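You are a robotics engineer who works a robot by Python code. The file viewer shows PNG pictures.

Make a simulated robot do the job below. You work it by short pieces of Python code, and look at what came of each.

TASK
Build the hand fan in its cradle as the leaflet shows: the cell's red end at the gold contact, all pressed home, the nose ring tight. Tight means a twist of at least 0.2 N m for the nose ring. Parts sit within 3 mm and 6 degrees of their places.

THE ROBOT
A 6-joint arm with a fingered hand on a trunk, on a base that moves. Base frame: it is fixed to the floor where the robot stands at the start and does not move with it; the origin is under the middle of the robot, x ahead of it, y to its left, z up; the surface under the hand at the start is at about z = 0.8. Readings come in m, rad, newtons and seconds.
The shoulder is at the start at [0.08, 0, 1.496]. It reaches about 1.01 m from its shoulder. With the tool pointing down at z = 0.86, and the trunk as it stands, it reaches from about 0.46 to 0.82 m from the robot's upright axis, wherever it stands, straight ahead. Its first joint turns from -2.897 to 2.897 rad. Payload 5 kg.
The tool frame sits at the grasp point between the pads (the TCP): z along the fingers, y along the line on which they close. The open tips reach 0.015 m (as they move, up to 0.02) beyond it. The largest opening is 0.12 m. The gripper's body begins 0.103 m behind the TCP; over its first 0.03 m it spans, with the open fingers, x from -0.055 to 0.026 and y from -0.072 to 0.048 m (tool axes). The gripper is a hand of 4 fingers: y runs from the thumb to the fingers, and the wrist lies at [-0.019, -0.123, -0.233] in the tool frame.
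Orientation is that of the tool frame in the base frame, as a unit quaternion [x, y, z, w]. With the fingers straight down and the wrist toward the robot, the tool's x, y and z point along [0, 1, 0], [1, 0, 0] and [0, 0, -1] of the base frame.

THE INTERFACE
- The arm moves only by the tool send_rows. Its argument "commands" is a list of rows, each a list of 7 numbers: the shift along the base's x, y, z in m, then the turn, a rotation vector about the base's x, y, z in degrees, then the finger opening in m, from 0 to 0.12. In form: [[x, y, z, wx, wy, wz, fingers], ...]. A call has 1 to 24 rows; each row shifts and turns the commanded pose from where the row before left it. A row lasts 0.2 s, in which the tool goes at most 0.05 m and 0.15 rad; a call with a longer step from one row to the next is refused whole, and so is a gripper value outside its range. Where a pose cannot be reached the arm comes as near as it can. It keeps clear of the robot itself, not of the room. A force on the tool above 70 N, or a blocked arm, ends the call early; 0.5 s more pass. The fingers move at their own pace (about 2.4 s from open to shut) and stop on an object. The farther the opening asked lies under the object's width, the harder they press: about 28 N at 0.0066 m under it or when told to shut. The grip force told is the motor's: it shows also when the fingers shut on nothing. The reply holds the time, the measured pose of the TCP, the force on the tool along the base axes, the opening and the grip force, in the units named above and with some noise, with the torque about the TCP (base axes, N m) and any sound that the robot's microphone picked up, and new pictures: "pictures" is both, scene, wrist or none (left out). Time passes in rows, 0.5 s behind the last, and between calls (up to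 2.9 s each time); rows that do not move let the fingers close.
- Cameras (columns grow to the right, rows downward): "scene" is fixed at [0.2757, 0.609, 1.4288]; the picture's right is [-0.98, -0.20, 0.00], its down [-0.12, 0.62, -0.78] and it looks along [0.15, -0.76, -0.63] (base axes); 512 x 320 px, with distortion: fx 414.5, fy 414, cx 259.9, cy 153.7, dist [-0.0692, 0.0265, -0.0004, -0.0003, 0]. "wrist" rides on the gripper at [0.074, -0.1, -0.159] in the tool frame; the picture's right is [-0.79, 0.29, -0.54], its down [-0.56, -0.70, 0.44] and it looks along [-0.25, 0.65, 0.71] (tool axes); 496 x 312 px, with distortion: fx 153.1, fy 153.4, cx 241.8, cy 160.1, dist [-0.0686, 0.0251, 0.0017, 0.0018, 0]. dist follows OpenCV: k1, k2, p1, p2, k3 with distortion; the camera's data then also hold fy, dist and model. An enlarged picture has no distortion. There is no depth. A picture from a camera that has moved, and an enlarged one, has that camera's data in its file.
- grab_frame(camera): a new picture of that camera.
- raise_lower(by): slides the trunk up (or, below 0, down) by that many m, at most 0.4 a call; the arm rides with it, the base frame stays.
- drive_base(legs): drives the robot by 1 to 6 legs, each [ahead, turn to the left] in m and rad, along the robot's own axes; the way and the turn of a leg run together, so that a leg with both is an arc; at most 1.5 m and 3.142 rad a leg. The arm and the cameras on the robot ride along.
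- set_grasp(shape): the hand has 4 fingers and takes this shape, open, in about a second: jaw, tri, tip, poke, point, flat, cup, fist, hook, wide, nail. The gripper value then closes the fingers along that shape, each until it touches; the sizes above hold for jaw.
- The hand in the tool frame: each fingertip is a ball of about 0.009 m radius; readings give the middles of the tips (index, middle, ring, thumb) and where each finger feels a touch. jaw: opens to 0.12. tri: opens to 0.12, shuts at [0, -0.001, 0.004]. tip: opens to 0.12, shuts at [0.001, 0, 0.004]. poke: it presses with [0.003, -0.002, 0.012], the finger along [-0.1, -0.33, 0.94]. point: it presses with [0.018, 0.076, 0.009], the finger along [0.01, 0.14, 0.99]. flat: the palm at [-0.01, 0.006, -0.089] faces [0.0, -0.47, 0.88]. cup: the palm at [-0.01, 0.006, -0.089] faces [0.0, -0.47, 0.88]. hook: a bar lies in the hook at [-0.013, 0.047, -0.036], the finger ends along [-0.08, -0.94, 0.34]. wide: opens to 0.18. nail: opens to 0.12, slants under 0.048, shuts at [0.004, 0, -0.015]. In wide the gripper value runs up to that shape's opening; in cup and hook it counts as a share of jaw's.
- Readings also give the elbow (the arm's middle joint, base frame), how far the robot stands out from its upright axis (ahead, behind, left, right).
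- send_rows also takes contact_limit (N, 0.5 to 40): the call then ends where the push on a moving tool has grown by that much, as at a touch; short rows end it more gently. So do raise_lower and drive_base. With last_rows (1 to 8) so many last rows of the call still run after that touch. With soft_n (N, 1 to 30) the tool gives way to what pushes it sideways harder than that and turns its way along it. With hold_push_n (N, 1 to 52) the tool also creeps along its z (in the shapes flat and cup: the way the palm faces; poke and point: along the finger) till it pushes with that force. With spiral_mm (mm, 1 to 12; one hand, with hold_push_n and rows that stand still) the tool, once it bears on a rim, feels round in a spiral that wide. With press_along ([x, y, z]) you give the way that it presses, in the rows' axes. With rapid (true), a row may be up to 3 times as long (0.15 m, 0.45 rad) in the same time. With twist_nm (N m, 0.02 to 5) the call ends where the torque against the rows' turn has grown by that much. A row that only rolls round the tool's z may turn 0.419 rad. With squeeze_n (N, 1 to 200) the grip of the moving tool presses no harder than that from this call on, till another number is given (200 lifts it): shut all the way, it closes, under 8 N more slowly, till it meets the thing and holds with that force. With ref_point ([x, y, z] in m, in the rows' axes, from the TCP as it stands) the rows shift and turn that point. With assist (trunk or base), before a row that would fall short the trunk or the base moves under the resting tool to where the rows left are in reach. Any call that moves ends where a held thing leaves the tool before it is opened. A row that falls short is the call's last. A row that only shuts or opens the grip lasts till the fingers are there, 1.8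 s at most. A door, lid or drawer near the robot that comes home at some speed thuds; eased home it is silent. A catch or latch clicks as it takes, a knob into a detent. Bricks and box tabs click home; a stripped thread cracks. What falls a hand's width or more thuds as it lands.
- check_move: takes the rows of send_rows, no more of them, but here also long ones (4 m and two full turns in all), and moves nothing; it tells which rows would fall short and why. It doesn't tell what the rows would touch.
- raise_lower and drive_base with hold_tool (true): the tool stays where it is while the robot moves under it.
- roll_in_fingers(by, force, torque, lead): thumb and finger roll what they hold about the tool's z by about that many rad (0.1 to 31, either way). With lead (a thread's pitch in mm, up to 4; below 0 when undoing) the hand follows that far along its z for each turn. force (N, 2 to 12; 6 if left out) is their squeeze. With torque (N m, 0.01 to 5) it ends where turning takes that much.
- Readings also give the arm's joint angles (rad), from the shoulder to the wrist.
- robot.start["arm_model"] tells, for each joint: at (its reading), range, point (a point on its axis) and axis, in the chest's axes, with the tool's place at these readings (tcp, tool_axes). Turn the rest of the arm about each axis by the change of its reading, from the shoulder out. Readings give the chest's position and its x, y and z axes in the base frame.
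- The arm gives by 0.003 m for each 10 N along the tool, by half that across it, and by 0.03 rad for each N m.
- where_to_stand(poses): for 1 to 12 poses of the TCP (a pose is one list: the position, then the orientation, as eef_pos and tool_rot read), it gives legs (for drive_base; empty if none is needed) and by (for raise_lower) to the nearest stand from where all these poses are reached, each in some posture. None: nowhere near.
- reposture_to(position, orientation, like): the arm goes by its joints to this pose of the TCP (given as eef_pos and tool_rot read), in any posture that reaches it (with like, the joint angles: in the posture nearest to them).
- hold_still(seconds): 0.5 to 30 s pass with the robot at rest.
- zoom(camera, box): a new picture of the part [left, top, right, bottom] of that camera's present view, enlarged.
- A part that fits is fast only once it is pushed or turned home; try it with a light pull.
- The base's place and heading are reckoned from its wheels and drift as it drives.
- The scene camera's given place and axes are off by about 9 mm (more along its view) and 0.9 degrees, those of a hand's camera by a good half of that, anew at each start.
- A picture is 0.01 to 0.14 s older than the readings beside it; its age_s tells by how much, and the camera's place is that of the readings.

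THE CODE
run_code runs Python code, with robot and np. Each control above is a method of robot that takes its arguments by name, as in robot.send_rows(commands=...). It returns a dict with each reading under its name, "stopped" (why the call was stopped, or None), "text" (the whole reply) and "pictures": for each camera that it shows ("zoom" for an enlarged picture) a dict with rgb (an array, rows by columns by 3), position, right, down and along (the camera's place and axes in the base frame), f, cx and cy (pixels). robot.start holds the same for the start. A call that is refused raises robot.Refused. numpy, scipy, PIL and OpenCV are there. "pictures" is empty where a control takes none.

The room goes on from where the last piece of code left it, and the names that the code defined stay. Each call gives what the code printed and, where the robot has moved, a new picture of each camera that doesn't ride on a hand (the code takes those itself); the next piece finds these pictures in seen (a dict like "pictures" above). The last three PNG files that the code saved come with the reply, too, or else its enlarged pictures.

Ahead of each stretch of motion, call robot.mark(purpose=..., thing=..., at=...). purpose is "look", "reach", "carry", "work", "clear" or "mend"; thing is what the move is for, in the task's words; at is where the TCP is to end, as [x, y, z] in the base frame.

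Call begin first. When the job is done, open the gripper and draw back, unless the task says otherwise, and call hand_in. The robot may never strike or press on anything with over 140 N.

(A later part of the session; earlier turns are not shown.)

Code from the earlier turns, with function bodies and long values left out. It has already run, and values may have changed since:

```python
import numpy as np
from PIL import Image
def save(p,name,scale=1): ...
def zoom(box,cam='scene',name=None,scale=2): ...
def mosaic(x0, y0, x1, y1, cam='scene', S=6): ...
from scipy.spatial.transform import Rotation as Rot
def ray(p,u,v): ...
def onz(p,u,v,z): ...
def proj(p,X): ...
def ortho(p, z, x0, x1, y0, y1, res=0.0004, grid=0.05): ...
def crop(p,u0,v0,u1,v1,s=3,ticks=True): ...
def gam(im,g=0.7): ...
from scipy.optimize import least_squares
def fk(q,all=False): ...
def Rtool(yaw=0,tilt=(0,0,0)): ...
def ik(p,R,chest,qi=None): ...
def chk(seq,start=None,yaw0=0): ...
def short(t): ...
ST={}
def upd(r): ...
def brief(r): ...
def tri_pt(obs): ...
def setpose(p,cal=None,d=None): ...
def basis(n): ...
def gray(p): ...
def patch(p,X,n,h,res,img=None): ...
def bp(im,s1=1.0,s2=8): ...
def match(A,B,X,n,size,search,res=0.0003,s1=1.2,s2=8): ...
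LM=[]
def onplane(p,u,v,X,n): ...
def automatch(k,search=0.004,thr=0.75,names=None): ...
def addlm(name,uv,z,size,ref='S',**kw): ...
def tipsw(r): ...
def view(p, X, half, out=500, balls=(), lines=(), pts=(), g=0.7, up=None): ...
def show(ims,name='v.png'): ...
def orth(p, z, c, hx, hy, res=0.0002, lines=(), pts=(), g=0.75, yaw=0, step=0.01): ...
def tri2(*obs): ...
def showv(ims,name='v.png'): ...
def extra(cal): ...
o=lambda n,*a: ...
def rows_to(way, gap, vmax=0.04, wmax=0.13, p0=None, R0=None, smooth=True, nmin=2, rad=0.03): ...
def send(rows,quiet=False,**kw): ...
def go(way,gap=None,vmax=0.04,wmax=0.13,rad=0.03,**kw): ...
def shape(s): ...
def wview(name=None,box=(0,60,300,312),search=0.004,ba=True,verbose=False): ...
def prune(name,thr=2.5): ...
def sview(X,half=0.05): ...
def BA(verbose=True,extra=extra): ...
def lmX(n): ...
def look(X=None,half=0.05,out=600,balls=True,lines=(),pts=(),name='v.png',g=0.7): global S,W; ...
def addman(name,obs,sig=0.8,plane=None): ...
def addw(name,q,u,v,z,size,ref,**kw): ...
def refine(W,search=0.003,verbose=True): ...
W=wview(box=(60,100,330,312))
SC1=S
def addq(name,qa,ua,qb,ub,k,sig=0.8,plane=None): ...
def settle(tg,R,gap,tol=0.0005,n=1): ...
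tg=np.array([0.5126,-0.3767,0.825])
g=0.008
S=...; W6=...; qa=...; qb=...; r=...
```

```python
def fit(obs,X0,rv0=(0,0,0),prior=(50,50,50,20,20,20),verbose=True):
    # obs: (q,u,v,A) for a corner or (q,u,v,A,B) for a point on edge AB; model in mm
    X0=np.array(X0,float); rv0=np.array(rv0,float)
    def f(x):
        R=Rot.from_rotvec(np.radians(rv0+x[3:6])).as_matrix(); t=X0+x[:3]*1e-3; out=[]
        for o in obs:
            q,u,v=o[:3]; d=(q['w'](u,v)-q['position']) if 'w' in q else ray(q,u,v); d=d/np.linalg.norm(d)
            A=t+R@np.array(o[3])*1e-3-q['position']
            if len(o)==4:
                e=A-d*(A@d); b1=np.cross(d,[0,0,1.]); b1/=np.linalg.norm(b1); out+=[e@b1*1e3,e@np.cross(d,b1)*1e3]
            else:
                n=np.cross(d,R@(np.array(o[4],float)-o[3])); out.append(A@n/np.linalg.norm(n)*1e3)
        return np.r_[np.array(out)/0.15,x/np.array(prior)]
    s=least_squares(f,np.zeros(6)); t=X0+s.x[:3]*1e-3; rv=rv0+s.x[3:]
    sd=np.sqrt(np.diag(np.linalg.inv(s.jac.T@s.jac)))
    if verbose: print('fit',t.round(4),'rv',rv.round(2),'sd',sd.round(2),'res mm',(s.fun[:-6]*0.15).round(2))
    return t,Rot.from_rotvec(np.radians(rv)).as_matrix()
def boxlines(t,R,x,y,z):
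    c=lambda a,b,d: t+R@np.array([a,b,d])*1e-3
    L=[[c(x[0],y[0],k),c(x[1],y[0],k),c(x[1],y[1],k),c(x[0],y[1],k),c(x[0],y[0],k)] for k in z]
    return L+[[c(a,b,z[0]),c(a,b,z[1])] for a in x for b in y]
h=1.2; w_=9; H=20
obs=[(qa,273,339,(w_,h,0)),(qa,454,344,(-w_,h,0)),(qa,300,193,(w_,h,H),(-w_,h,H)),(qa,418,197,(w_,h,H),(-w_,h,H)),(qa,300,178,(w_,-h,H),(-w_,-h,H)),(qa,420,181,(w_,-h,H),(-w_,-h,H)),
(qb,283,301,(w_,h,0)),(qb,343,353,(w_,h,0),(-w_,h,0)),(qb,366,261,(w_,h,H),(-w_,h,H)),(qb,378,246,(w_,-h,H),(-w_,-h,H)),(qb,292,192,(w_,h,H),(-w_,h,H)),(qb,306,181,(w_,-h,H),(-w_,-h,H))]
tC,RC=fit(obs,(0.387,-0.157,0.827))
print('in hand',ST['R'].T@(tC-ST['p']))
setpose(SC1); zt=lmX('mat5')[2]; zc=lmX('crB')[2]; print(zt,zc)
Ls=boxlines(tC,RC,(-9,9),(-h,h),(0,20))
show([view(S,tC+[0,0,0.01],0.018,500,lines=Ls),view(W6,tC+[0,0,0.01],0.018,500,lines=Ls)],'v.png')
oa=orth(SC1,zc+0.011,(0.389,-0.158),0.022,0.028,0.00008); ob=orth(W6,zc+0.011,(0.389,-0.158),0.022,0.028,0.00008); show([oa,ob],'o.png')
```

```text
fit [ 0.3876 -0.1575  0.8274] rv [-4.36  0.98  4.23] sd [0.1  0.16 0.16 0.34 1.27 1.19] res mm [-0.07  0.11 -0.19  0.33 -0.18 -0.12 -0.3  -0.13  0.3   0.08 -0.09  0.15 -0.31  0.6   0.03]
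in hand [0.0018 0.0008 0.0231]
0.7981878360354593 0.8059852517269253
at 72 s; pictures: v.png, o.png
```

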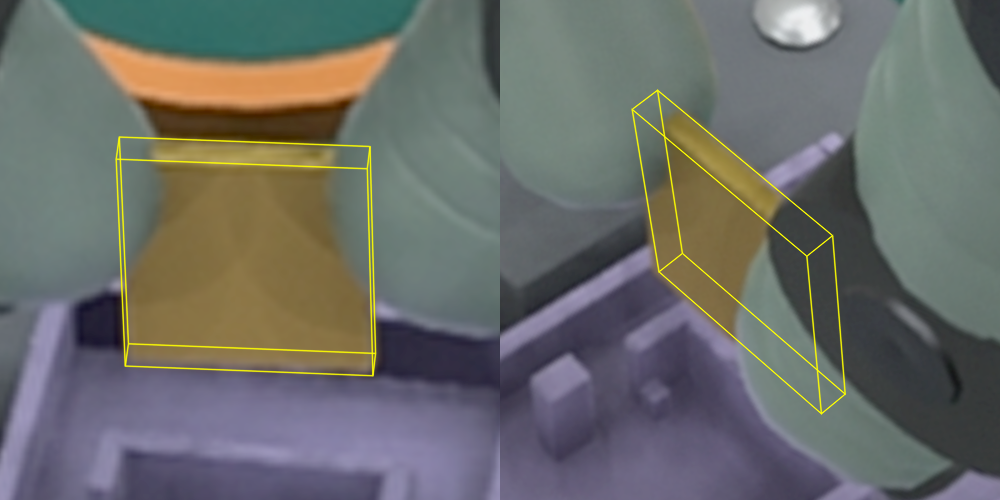

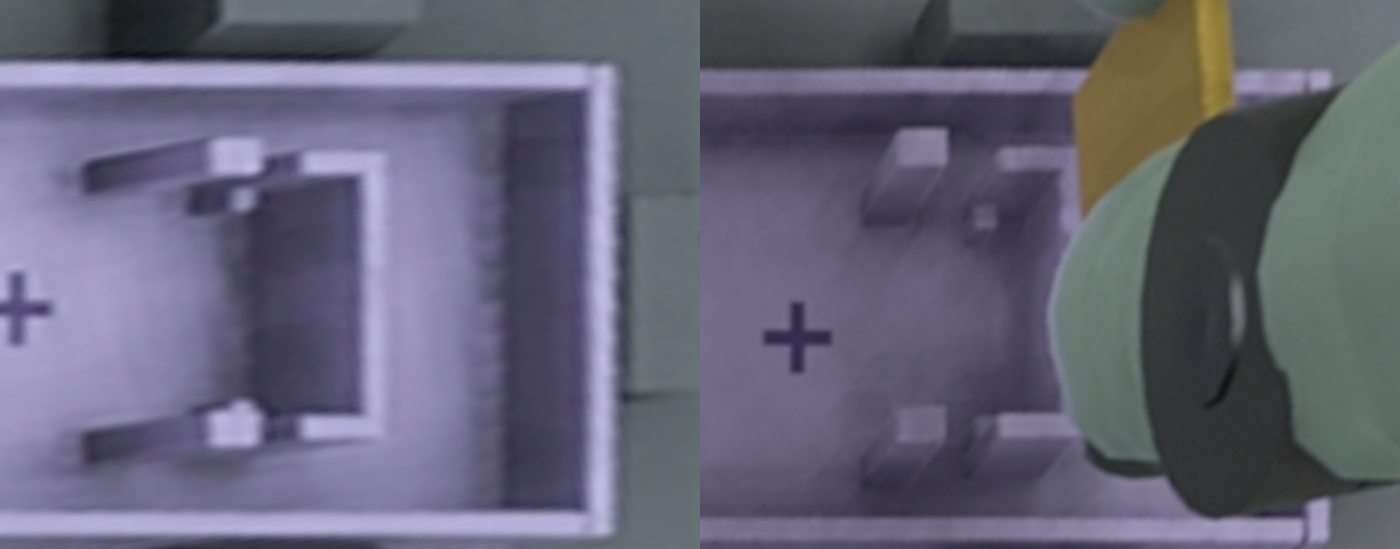

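```python
def moveto_part(t,R,t_des,R_des):
    dR=R_des@R.T
    return np.array(t_des)+dR@(ST['p']-t), dR@ST['R']
def Rv(x=0,y=0,z=0): return Rot.from_rotvec(np.radians([x,y,z])).as_matrix()
print(tri2((oa,241,199),(ob,285,216)))
p,R=moveto_part(tC,Rv(-4.2,0.5,4.5),(0.3875,-0.1573,0.8195),Rv(0,0,0.1))
robot.mark(purpose='carry',thing='gold contact',at=[float(p[0]),float(p[1]),float(p[2]-0.0105)])
r=send(rows_to([(p,R)],0.008,nmin=4))
def look2(X,half=0.02,out=700,lines=(),big=(60,90,330,312),name='v.png',g=0.7):
    global S,W,qa,qb
    S=sview(X,max(half*1.2,0.03)); W=wview(box=big); refine(W)
    qa=view(S,X,half,out,lines=lines,g=g); qb=view(W,X,half,out,lines=lines,g=g)
    if name: show([qa,qb],name)
look2((0.3875,-0.157,0.824),0.022)
```

```text
(array([ 0.396 , -0.1544,  0.8128]), np.float64(0.06))
t 72.8 p [0.3863, -0.1607, 0.8407] rv [ 3.81 -0.57 -4.54] F [-0.1, 0.2, 0.0] T [0.04, 0.02, -0.02] gap 0.0169 gf 7.4 STOP: None
   | touch: [[0.0022, 0.0093, 0.0044], -, -, [0.001, -0.0093, 0.0026]]
   | joints allow a turn about the tool's z of: [2.443, -2.094]
refine 12 d [-0.13 -0.12  0.84  0.85  1.07  0.88] err med 0.25 max 3.77 ['d88', 'pcb0', 'pcb1', 'crA', 'crB', 'win1', 'mat7', 'c_s1', 'c_s3', 'c_k1', 'c_k3']
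at 73 s; pictures: scene, v.png
```

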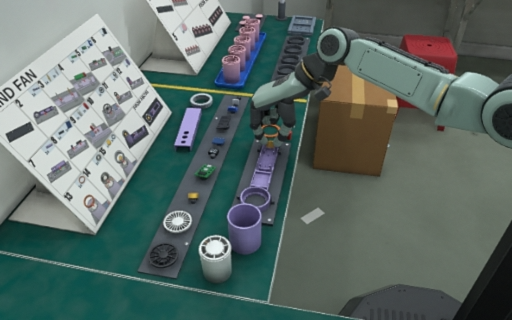

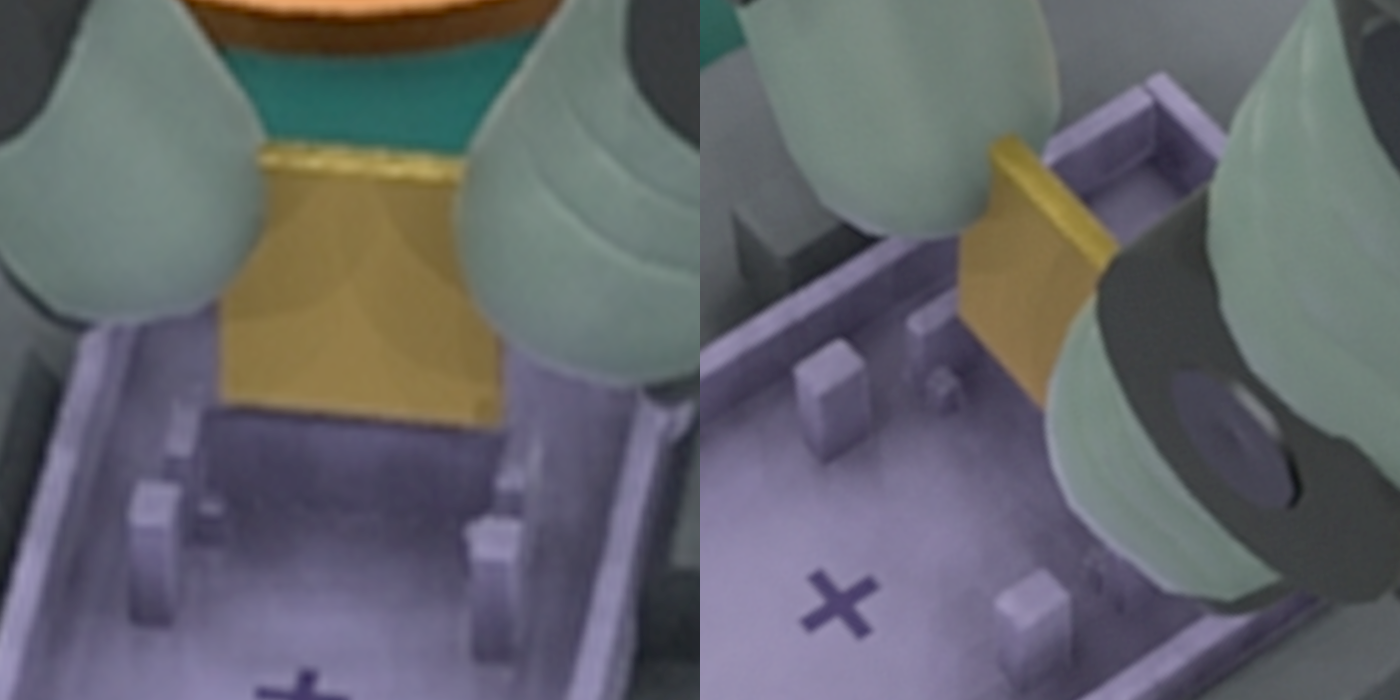

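```python
h=1.0; w_=8.9; H=19.8
def cobs(sb,stf,stb,wc,wb,wtf,wtb):
    o=[(qa,*sb[0],(w_,h,0)),(qa,*sb[1],(-w_,h,0)),(qb,*wc,(w_,h,0))]
    o+=[(qa,*p,(w_,h,H),(-w_,h,H)) for p in stf]+[(qa,*p,(w_,-h,H),(-w_,-h,H)) for p in stb]
    o+=[(qb,*p,(w_,h,0),(-w_,h,0)) for p in wb]+[(qb,*p,(w_,h,H),(-w_,h,H)) for p in wtf]+[(qb,*p,(w_,-h,H),(-w_,-h,H)) for p in wtb]
    return o
tC,RC=fit(cobs([(221,402),(501,428)],[(262,165),(458,182)],[(265,144),(462,159)],(259,313),[(343,406)],[(290,150),(400,268)],[(314,135),(417,247)]),(0.3875,-0.157,0.818))
print(tri2((qa,155,491),(qb,131,362)),tri2((oa,235,155),(ob,222,146)))
Image.fromarray(np.zeros((8,8,3),np.uint8)).save('n.png')
```

```text
fit [ 0.3869 -0.1573  0.8191] rv [ 0.32 -0.3   0.7 ] sd [0.1  0.15 0.15 0.36 1.14 1.1 ] res mm [-0.15  0.2  -0.18  0.29  0.26  0.2  -0.34 -0.22 -0.24  0.01 -0.23  0.34  0.11  0.19 -0.12]
(array([ 0.3983, -0.1474,  0.8188]), np.float64(0.05)) (array([ 0.3983, -0.1472,  0.8184]), np.float64(0.1))
at 73 s; pictures: n.png
```

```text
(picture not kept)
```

```python
g=0.008
r=send([[0.0006,0,-0.001,0,0,-0.3,g]]+[[0,0,-0.0015,0,0,0,g]]*8,contact_limit=3)
look2((0.3875,-0.157,0.820),0.022)
```

```text
t 75.1 p [0.387, -0.1606, 0.8316] rv [ 3.73 -0.65 -4.54] F [0.3, -0.2, 0.7] T [-0.01, 0.03, -0.06] gap 0.017 gf 6.7 STOP: stopped in row 9: the force on the tool changed by as much as was asked; the commanded pose now lies on the row's line, as far along as the tool got
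   | touch: [[0.0024, 0.0087, 0.0042], -, -, [0.0009, -0.0105, 0.0038]]
   | joints allow a turn about the tool's z of: [2.618, -2.443]
   | stopped in row 9: the force on the tool changed by as much as was asked; the commanded pose now lies on the row's line, as far along as the tool got
refine 9 d [-0.32 -0.8   0.15  0.8   2.68  1.16] err med 0.22 max 0.84 ['d88', 'pcb0', 'pcb1', 'crA', 'crB', 'c_s1', 'c_s3', 'c_k3']
at 75 s; pictures: scene, v.png
```

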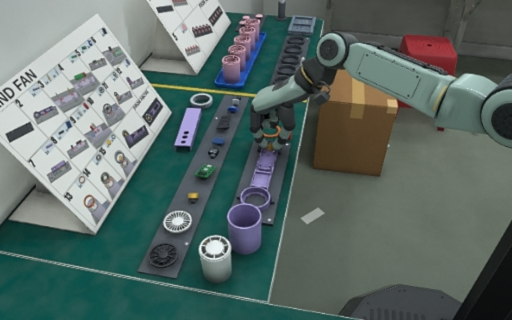

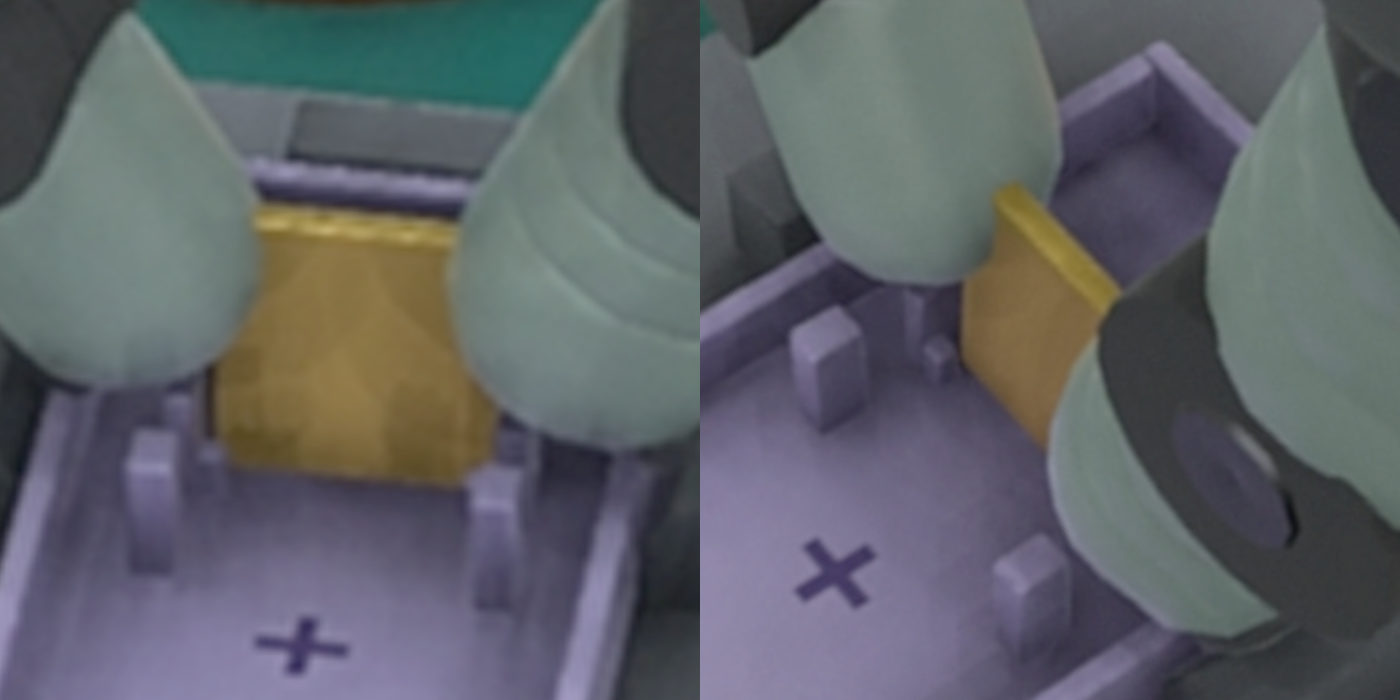

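```python
robot.mark(purpose='work',thing='gold contact',at=[0.387,-0.1606,0.8295])
r=send([[0,0,0,0,0,0,g]]*8,hold_push_n=9,squeeze_n=12)
print(r['fingertips'])
look2((0.3875,-0.157,0.820),0.022,500)
```

```text
t 76.8 p [0.3872, -0.1603, 0.8317] rv [ 3.89 -0.49 -4.46] F [-1.6, 0.7, 8.7] T [0.03, 0.19, 0.03] gap 0.0138 gf 12.2 STOP: None
   | mean force: [-1.48, 0.59, 8.71]
   | touch: [[0.0014, 0.0098, 0.0045], -, -, [0.0023, -0.014, 0.0086]]
   | joints allow a turn about the tool's z of: [2.618, -2.443]
[[0.0013, 0.014, 0.0044], [-0.0109, -0.0032, -0.0701], [-0.0329, -0.0055, -0.0776], [-0.0009, -0.0156, 0.0032]]
refine 9 d [-0.26 -1.04  0.01 -0.38  1.02  0.26] err med 0.18 max 0.91 ['d88', 'pcb0', 'pcb1', 'crA', 'crB', 'c_s1', 'c_s3', 'c_k3']
at 77 s; pictures: scene, v.png
```

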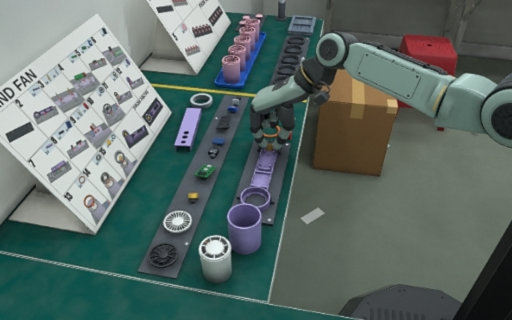

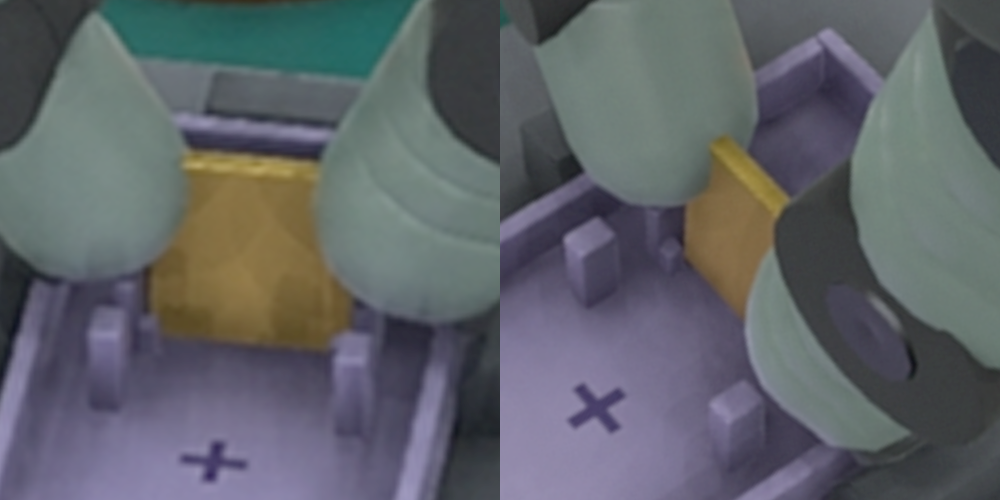

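```python
r=send([[0,0,0.001,0,0,0,g]]*3+[[0,0,0,0,0,0,g]]*2,squeeze_n=8)
r=send([[0,0,0.0008,0,0,0,g]]*2+[[0,0,0,0,0,0,g]]*3)
look2((0.3875,-0.157,0.820),0.022,500)
```

```text
t 77.9 p [0.3875, -0.1605, 0.8318] rv [ 3.81 -0.57 -4.54] F [0.6, 1.1, 3.1] T [-0.04, 0.04, 0.01] gap 0.0139 gf 7.9 STOP: None
   | mean force: [-0.1, 0.18, 2.85]
   | touch: [[0.0016, 0.0085, 0.0052], -, -, [0.0013, -0.0118, 0.0067]]
   | joints allow a turn about the tool's z of: [2.618, -2.443]
t 79.0 p [0.3877, -0.1607, 0.8325] rv [ 3.81 -0.57 -4.38] F [0.5, -0.1, -1.2] T [-0.03, -0.01, 0.0] gap 0.0139 gf 8.1 STOP: None
   | mean force: [0.07, -0.17, -0.22]
   | touch: [[0.0023, 0.0079, 0.0037], -, -, [-0.0004, -0.0096, 0.0027]]
   | joints allow a turn about the tool's z of: [2.443, -2.269]
refine 9 d [-0.85  0.17  0.18  0.92  0.63 -0.76] err med 0.13 max 0.62 ['d88', 'pcb0', 'pcb1', 'crA', 'crB', 'c_s1', 'c_s3', 'c_k3']
at 79 s; pictures: scene, v.png
```

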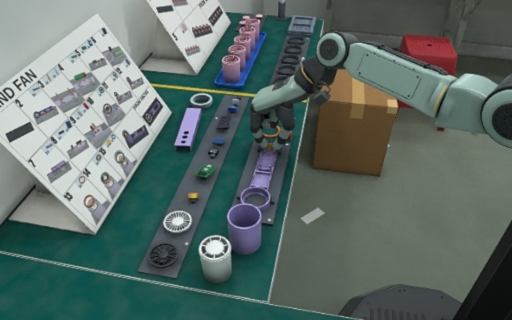

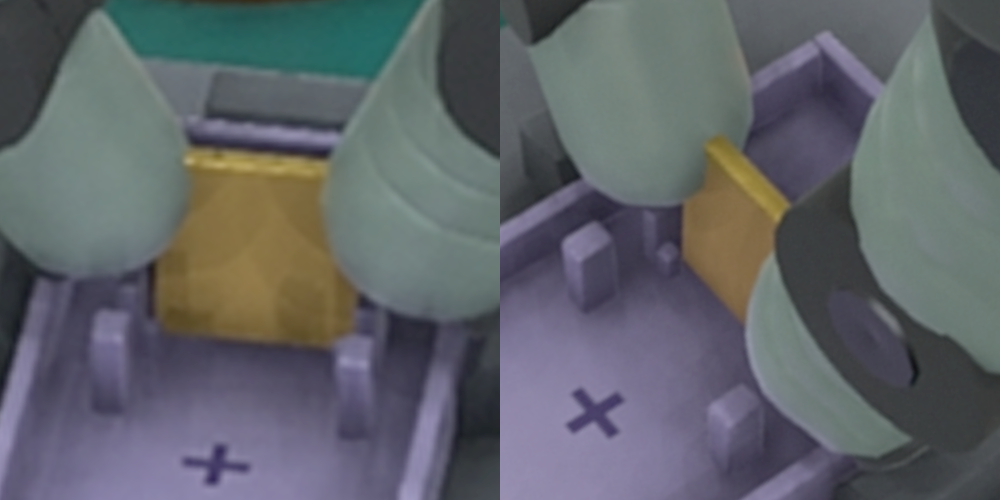

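```python
r=send([[0,0,-0.001,0,0,0,g],[0,0,0,0,0,0,0.026],[0,0,0,0,0,0,0.026]])
print(r['fingertips'])
ti=np.array(r['fingertips'][0])
tg=np.array([0.3875-0.001-(ti[1]+0.0015),-0.1574-0.0013-ti[0],0.851])
robot.mark(purpose='work',thing='gold contact',at=[float(tg[0]),float(tg[1]),0.846])
r=go([ST['p']+[0,0,0.021],(tg+[0,0,0.001],Rtool(0)),tg],gap=0.026,vmax=0.012,rad=0.006)
print(r['fingertips'])
look2((0.3875,-0.157,0.825),0.022,500)
```

```text
t 80.9 p [0.3869, -0.1606, 0.8314] rv [ 3.81 -0.57 -4.38] F [0.4, -0.2, -0.1] T [0.01, 0.02, 0.02] gap 0.0277 gf 0.1 STOP: None
   | mean force: [0.43, 0.11, -0.25]
   | joints allow a turn about the tool's z of: [2.443, -2.443]
[[0.0015, 0.0219, 0.0046], [-0.0106, -0.0048, -0.0573], [-0.032, -0.0079, -0.0659], [0.0, -0.0232, 0.0025]]
t 82.6 p [0.363, -0.1611, 0.8525] rv [ 0.24 -0.08 -0.24] F [0.6, -0.2, 0.8] T [0.0, 0.01, -0.02] gap 0.0277 gf 0.1 STOP: None
   | joints allow a turn about the tool's z of: [2.269, -1.745]
[[0.0015, 0.0219, 0.0046], [-0.0109, -0.0052, -0.0561], [-0.032, -0.0079, -0.0659], [0.0, -0.0232, 0.0025]]
refine 7 d [ 0.39 -0.41  0.01 -0.13  0.43 -1.12] err med 0.23 max 0.45 ['d88', 'pcb0', 'pcb1', 'c_s2']
at 83 s; pictures: scene, v.png
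```

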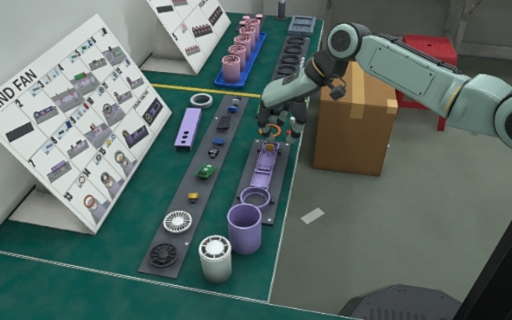

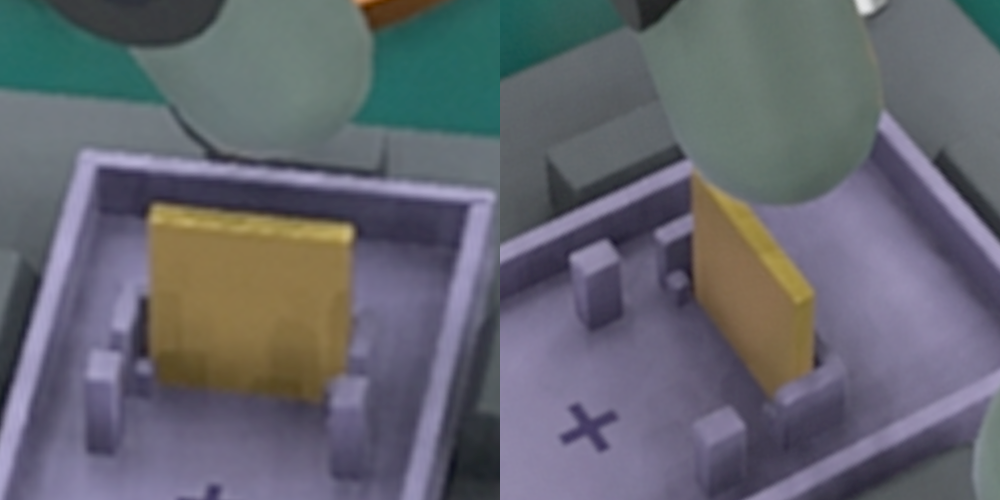

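```python
print('before',tri2((qa,351,240),(qb,297,302)))
r=send([[0,0,-0.0012,0,0,0,0.026]]*8,contact_limit=2)
r=send([[0,0,0,0,0,0,0.026]]*8,hold_push_n=12)
r2=send([[0,0,0.004,0,0,0,0.026],[0,0,0.006,0,0,0,0.026]])
look2((0.3875,-0.157,0.825),0.022,500)
```

```text
before (array([ 0.3784, -0.1561,  0.828 ]), np.float64(0.07))
t 84.7 p [0.3635, -0.1592, 0.8453] rv [ 0.24 -0.08 -0.4 ] F [0.1, -0.5, 2.2] T [0.03, -0.05, 0.0] gap 0.0248 gf 0.1 STOP: stopped in row 8: the force on the tool changed by as much as was asked; the commanded pose now lies on the row's line, as far along as the tool got
   | touch: [[0.0041, 0.0234, 0.0153], -, -, -]
   | joints allow a turn about the tool's z of: [2.443, -1.745]
   | stopped in row 8: the force on the tool changed by as much as was asked; the commanded pose now lies on the row's line, as far along as the tool got
t 86.6 p [0.3641, -0.1618, 0.8437] rv [ 0.24 -0.89 -0.4 ] F [-1.2, -0.2, 12.6] T [0.02, -0.31, 0.03] gap 0.0269 gf 0.0 STOP: None
   | mean force: [-0.2, -0.02, 10.69]
   | touch: [[0.003, 0.0231, 0.0152], -, -, -]
   | joints allow a turn about the tool's z of: [2.443, -1.92]
t 87.5 p [0.3644, -0.161, 0.8488] rv [ 0.16 -0.32 -0.4 ] F [0.1, -0.1, 0.1] T [-0.03, 0.0, -0.01] gap 0.0279 gf 0.0 STOP: None
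   | joints allow a turn about the tool's z of: [2.269, -1.745]
refine 8 d [-1.3   0.26  1.52 -0.26  0.27  0.97] err med 0.23 max 3.12 ['d88', 'pcb0', 'pcb1', 'win1', 'c_s2']
at 87 s; pictures: scene, v.png
```

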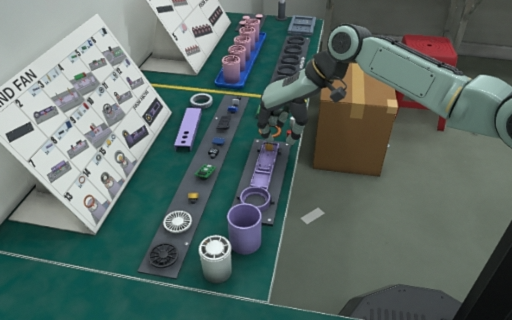

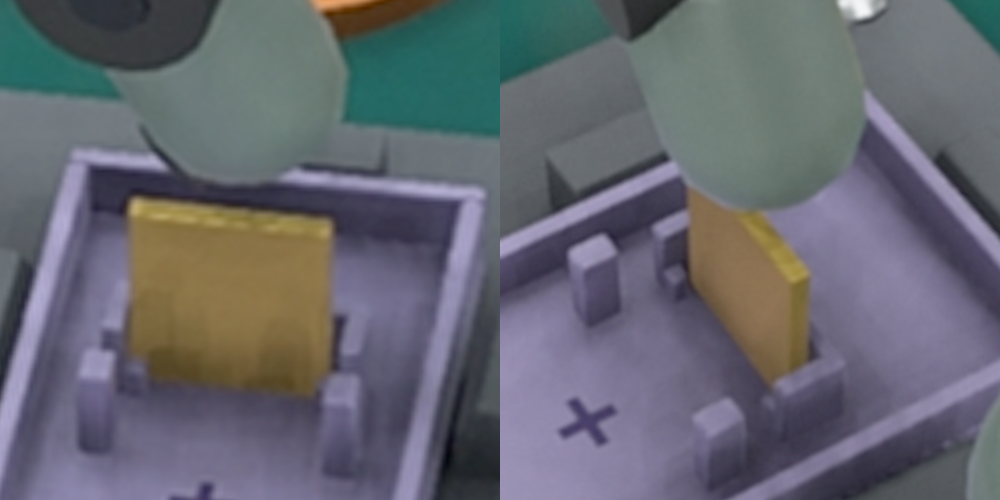

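```python
c0=tri2((qa,330,236),(qb,292,283)); print('after',c0)
tg=np.array([0.3885,-0.1603,0.8335])
robot.mark(purpose='work',thing='gold contact',at=[float(x) for x in tg])
r=go([(tg+[0,0,0.018],Rtool(0)),tg],gap=0.026,vmax=0.012,rad=0.006)
r=send([[0,0,0,0,0,0,0.008]]*3,squeeze_n=6)
look2((0.3875,-0.157,0.820),0.03,500,name=None); q1=[qa,qb]
r=send([[0,0,0.001,0,0,0,0.008]]*3+[[0,0,0,0,0,0,0.008]]*3)
look2((0.3875,-0.157,0.820),0.03,500,name=None); show([q1[0],qa,qb])
```

```text
after (array([ 0.3805, -0.1569,  0.8277]), np.float64(0.14))
t 88.9 p [0.3878, -0.1587, 0.8348] rv [0.   0.16 0.16] F [0.4, -0.6, -0.2] T [-0.03, 0.02, 0.0] gap 0.0275 gf 0.1 STOP: None
   | joints allow a turn about the tool's z of: [2.618, -2.269]
t 90.8 p [0.3877, -0.1587, 0.8352] rv [0.   0.16 0.16] F [-0.6, 0.3, 0.3] T [-0.03, 0.05, 0.0] gap 0.0148 gf 6.3 STOP: None
   | mean force: [-0.22, 0.14, 0.25]
   | touch: [[0.0008, 0.0073, 0.005], -, -, [-0.0004, -0.0098, 0.0048]]
   | joints allow a turn about the tool's z of: [2.618, -2.269]
refine 11 d [ 0.11 -0.99  0.46  0.22  0.93 -1.09] err med 0.26 max 0.68 ['d88', 'pcb0', 'pcb1', 'stripD', 'crA', 'crB', 'mat7', 'c_s3', 'c_k3']
t 92.5 p [0.3876, -0.16, 0.8376] rv [0.   0.16 0.16] F [1.7, -0.8, 3.3] T [0.01, 0.06, -0.01] gap 0.012 gf 6.6 STOP: None
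   | mean force: [1.35, -0.22, 2.62]
   | touch: [[0.0009, 0.0053, 0.0059], -, -, [0.0005, -0.0112, 0.0076]]
   | joints allow a turn about the tool's z of: [2.618, -2.094]
refine 11 d [ 0.79  0.19  0.63  0.28  1.08 -0.92] err med 0.27 max 0.72 ['d88', 'pcb0', 'pcb1', 'stripD', 'crA', 'crB', 'c_s3', 'c_k3']
at 93 s; pictures: scene, v.png
```

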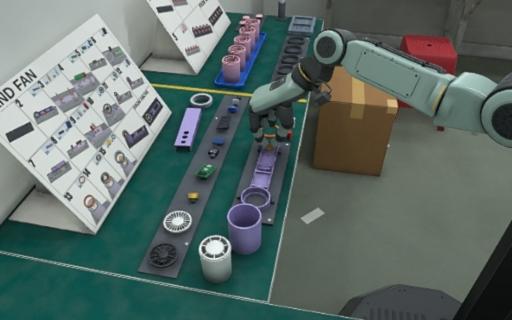

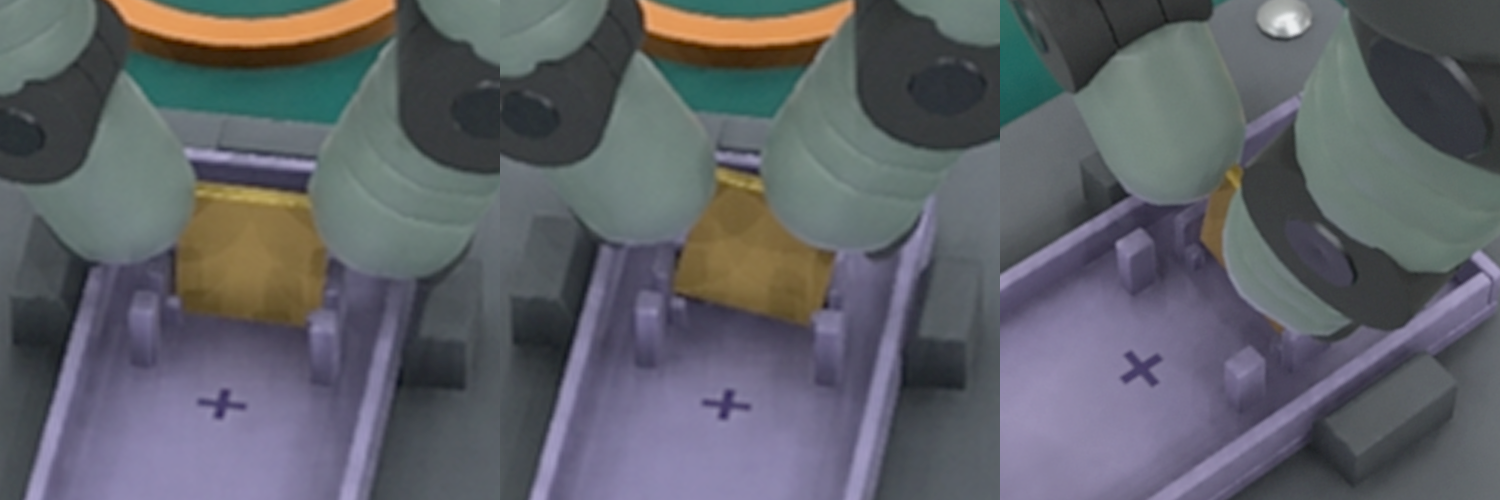

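```python
robot.mark(purpose='mend',thing='gold contact',at=[0.3645,-0.160,0.85])
r=send([[0,0,0,0,0,0,0.026]]*2)
tg=np.array([0.3647,-0.1603,0.850])
r=go([ST['p']+[0,0,0.014],tg],gap=0.026,vmax=0.012,rad=0.006)
look2((0.3875,-0.157,0.820),0.022,600)
```

```text
t 93.7 p [0.3869, -0.1598, 0.8354] rv [0.   0.16 0.16] F [0.1, 0.2, 0.1] T [0.0, 0.04, -0.04] gap 0.0262 gf 0.0 STOP: None
   | mean force: [0.55, -0.04, 1.54]
   | joints allow a turn about the tool's z of: [2.618, -2.094]
t 94.7 p [0.367, -0.1598, 0.8522] rv [0. 0. 0.] F [0.1, -0.4, -0.2] T [0.0, 0.01, 0.0] gap 0.026 gf 0.1 STOP: None
   | joints allow a turn about the tool's z of: [2.269, -1.745]
refine 11 d [-1.03 -0.07  0.16 -0.51  1.91  1.17] err med 0.39 max 3.46 ['d88', 'pcb0', 'pcb1', 'crB', 'win1', 'mat7', 'c_s2', 'c_k3']
at 95 s; pictures: scene, v.png
```

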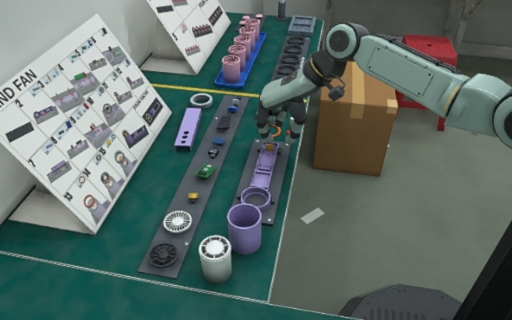

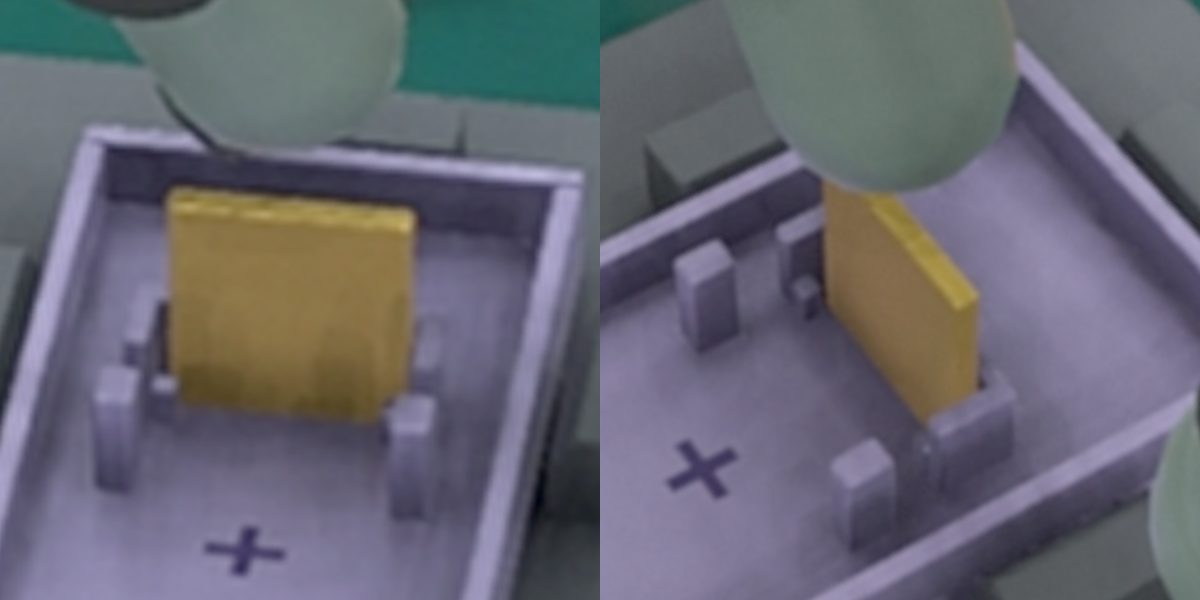

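```python
for l in LM:
    if l['name'] in('win1','win0'): l['gone']=True
robot.mark(purpose='work',thing='gold contact',at=[0.365,-0.160,0.843])
r=send([[-0.002,0,-0.003,0,0,0,0.026],[0,0,-0.002,0,0,0,0.026],[0,0,-0.0015,0,0,0,0.026]],quiet=True)
r=send([[0,0,0,0,0,0,0.026]]*9,hold_push_n=20)
S=sview((0.3875,-0.157,0.82),0.03); q1=view(S,(0.3875,-0.157,0.820),0.022,500)
sv=(lmX('sF')+lmX('sN'))/2; gv=(lmX('gF')+lmX('gN'))/2; print(sv,gv)
tgS=np.array([0.5126,-0.3767,0.8255])+(sv-gv)
robot.mark(purpose='reach',thing='silver contact',at=[float(x) for x in tgS])
r=go([ST['p']+[0,0,0.035],(tgS+[0,0,0.045],Rtool(0)),tgS+[0,0,0.004]],gap=0.030,vmax=0.04,rad=0.025)
S=sview((0.3875,-0.157,0.82),0.03); q2=view(S,(0.3875,-0.157,0.820),0.022,500)
show([q1,q2],'o.png')
qs=look(sv,0.035,500)
```

```text
t 97.5 p [0.366, -0.1615, 0.8443] rv [-0.08 -1.22  0.  ] F [-1.8, 2.0, 21.8] T [0.08, -0.49, 0.03] gap 0.0262 gf 0.0 STOP: None
   | mean force: [0.34, 0.68, 17.11]
   | touch: [[0.0016, 0.0217, 0.015], -, -, -]
   | joints allow a turn about the tool's z of: [2.443, -1.92]
[ 0.5131 -0.3406  0.8217] [ 0.5131 -0.3735  0.8216]
t 99.8 p [0.5111, -0.3418, 0.8194] rv [0.32 1.46 0.24] F [-0.1, -0.2, 1.6] T [0.02, -0.01, 0.03] gap 0.032 gf 0.1 STOP: None
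   | touch: [[0.0037, 0.0256, 0.0164], -, -, -]
   | joints allow a turn about the tool's z of: [1.92, -0.349]
at 100 s; pictures: scene, o.png, v.png
```

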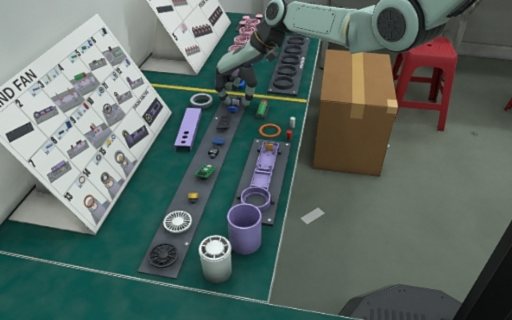

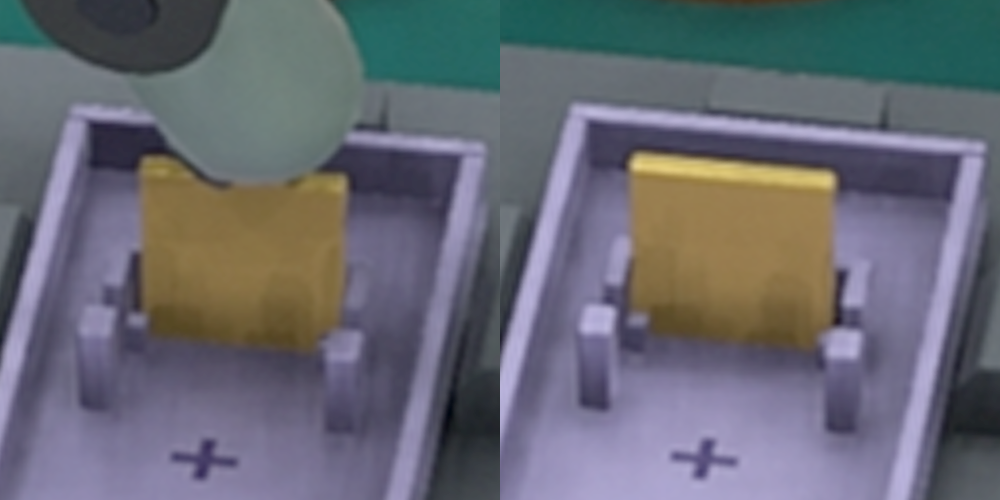

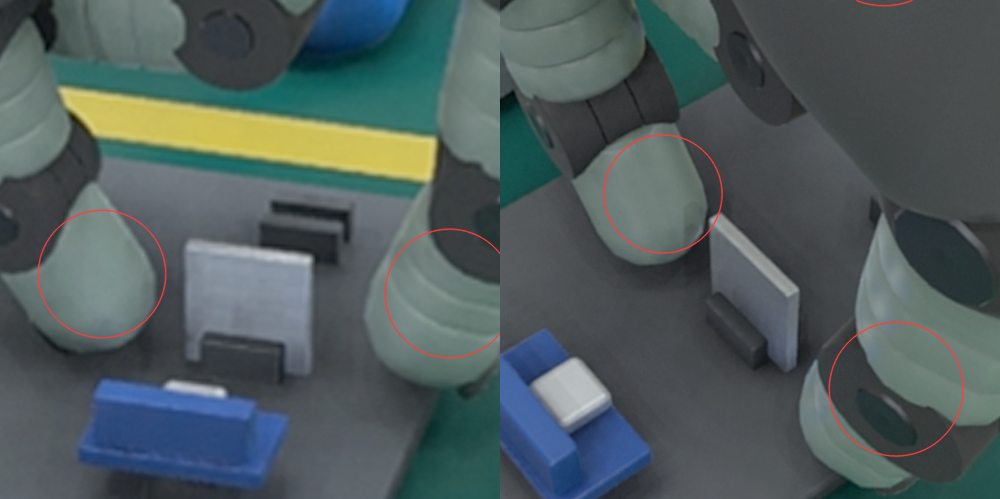

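```python
def cmdpose():
    r=ST['r']; F=np.array(r['force']); Tq=np.array(r['ft_torque']); p=ST['p'].copy(); R=ST['R'].copy()
    if abs(F[2])>2.5:
        p[2]-=F[2]*0.00045; R=Rot.from_rotvec(-Tq*0.04).as_matrix()@R
    return p,R
def go(way,gap=None,vmax=0.04,wmax=0.13,rad=0.03,nmin=2,**kw):
    p0,R0=cmdpose()
    return send(rows_to(way,ST['gap'] if gap is None else gap,vmax,wmax,p0=p0,R0=R0,rad=rad,nmin=nmin),**kw)
r=go([(tgS+[0,0,0.0003],Rtool(0))],gap=0.028,nmin=3)
```

```text
t 100.7 p [0.5124, -0.3436, 0.8262] rv [-0.49  0.   -0.16] F [0.1, -0.8, -1.4] T [0.0, -0.01, 0.02] gap 0.0254 gf 0.1 STOP: None
   | joints allow a turn about the tool's z of: [1.92, -0.524]
at 101 s; pictures: scene
```

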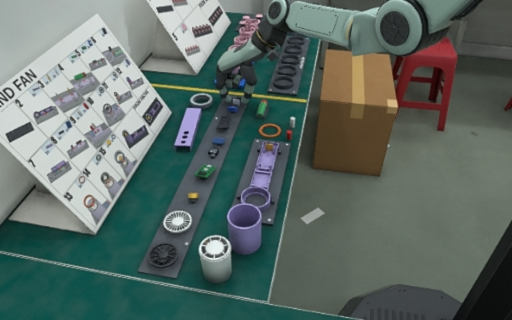

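```python
g=0.008
r=send([[0,0,-0.0012,0.3,0,0,0.022],[0,0,0,0,0,0,g],[0,0,0,0,0,0,g],[0,0,0,0,0,0,g]],squeeze_n=7)
robot.mark(purpose='carry',thing='silver contact',at=[0.388,-0.091,0.846])
r=send([[0,0,0.003,0,0,0,g],[0,0,0.005,0,0,0,g],[0,0,0.008,0,0,0,g]])
if not r['stopped'] and 'touch' in r['text']:
    r=go([ST['p']+[0,0,0.028],((0.40,-0.105,0.870),Rtool(-3)),(0.3885,-0.091,0.847)],gap=g,vmax=0.035,rad=0.02)
    print(r['fingertips'])
    W7=wview('W7',box=(0,60,330,312),search=0.003)
    S=sview((0.389,-0.088,0.825),0.04)
    qa=view(S,(0.388,-0.088,0.828),0.025,700); qb=view(W7,(0.388,-0.088,0.828),0.025,700); show([qa,qb])
```

```text
t 102.3 p [0.5122, -0.3443, 0.8242] rv [ 0.16  0.16 -0.16] F [-1.0, 1.0, 0.1] T [-0.01, -0.02, 0.02] gap 0.0155 gf 7.1 STOP: None
   | mean force: [-0.34, 0.24, -0.13]
   | touch: [[0.0017, 0.0086, 0.0044], -, -, [0.0001, -0.0089, 0.0029]]
   | joints allow a turn about the tool's z of: [1.92, -0.524]
t 103.3 p [0.5109, -0.3445, 0.8408] rv [ 0.16  0.16 -0.16] F [0.8, -0.1, 0.1] T [-0.04, 0.04, 0.02] gap 0.0155 gf 7.0 STOP: None
   | touch: [[0.0017, 0.0089, 0.0055], -, -, [0.0009, -0.0094, 0.0022]]
   | joints allow a turn about the tool's z of: [2.094, -0.524]
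t 106.0 p [0.3879, -0.0904, 0.846] rv [ 0.16 -0.16 -3.08] F [-0.6, -0.7, -0.5] T [0.02, 0.03, 0.01] gap 0.0155 gf 6.6 STOP: None
   | touch: [[0.002, 0.0089, 0.0043], -, -, [0.0008, -0.0095, 0.003]]
   | joints allow a turn about the tool's z of: [2.094, -2.094]
[[0.0026, 0.015, 0.0051], [-0.0113, -0.0046, -0.0691], [-0.0328, -0.0061, -0.0771], [-0.0002, -0.0166, 0.0028]]
W7 matches 32 d [ 0.38  0.07  0.38 -0.88  1.36 -0.45] he [ 6.89 -0.05  5.72 10.2   3.78 -0.68  1.95]
at 106 s; pictures: scene, v.png
```

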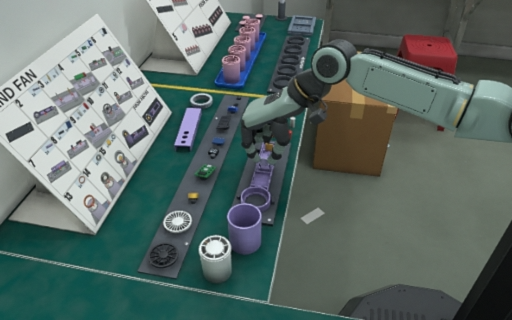

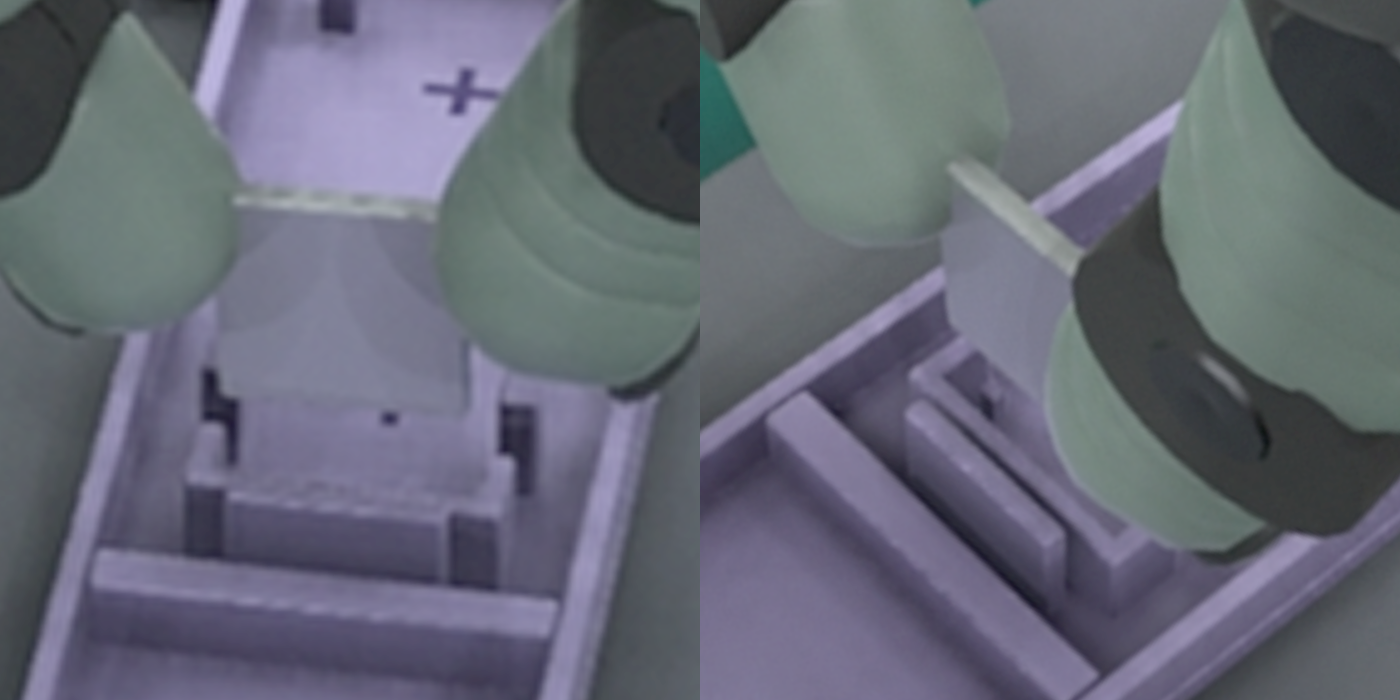

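```python
tC,RC=fit(cobs([(220,395),(466,412)],[(238,206),(435,222)],[(238,187),(437,202)],(252,330),[(345,413)],[(248,170),(372,278)],[(266,156),(384,255)]),(0.388,-0.088,0.823))
zc=lmX('crB')[2]; print(zc)
oa=orth(S,zc+0.011,(0.388,-0.088),0.022,0.022,0.00008); ob=orth(W7,zc+0.011,(0.388,-0.088),0.022,0.022,0.00008)
Ls=boxlines(tC,RC,(-w_,w_),(-h,h),(0,H))
show([oa,ob,view(W7,tC+[0,0,0.01],0.018,550,lines=Ls,g=0.9)],'o.png')
```

```text
fit [ 0.3883 -0.0876  0.8235] rv [-3.99  2.93  0.43] sd [0.11 0.16 0.18 0.34 1.17 1.  ] res mm [ 0.06  0.43 -0.03  0.53  0.14 -0.31 -0.16 -0.27 -0.21 -0.25 -0.39  0.37  0.17  0.08  0.03]
0.8058617426212829
at 106 s; pictures: o.png
```

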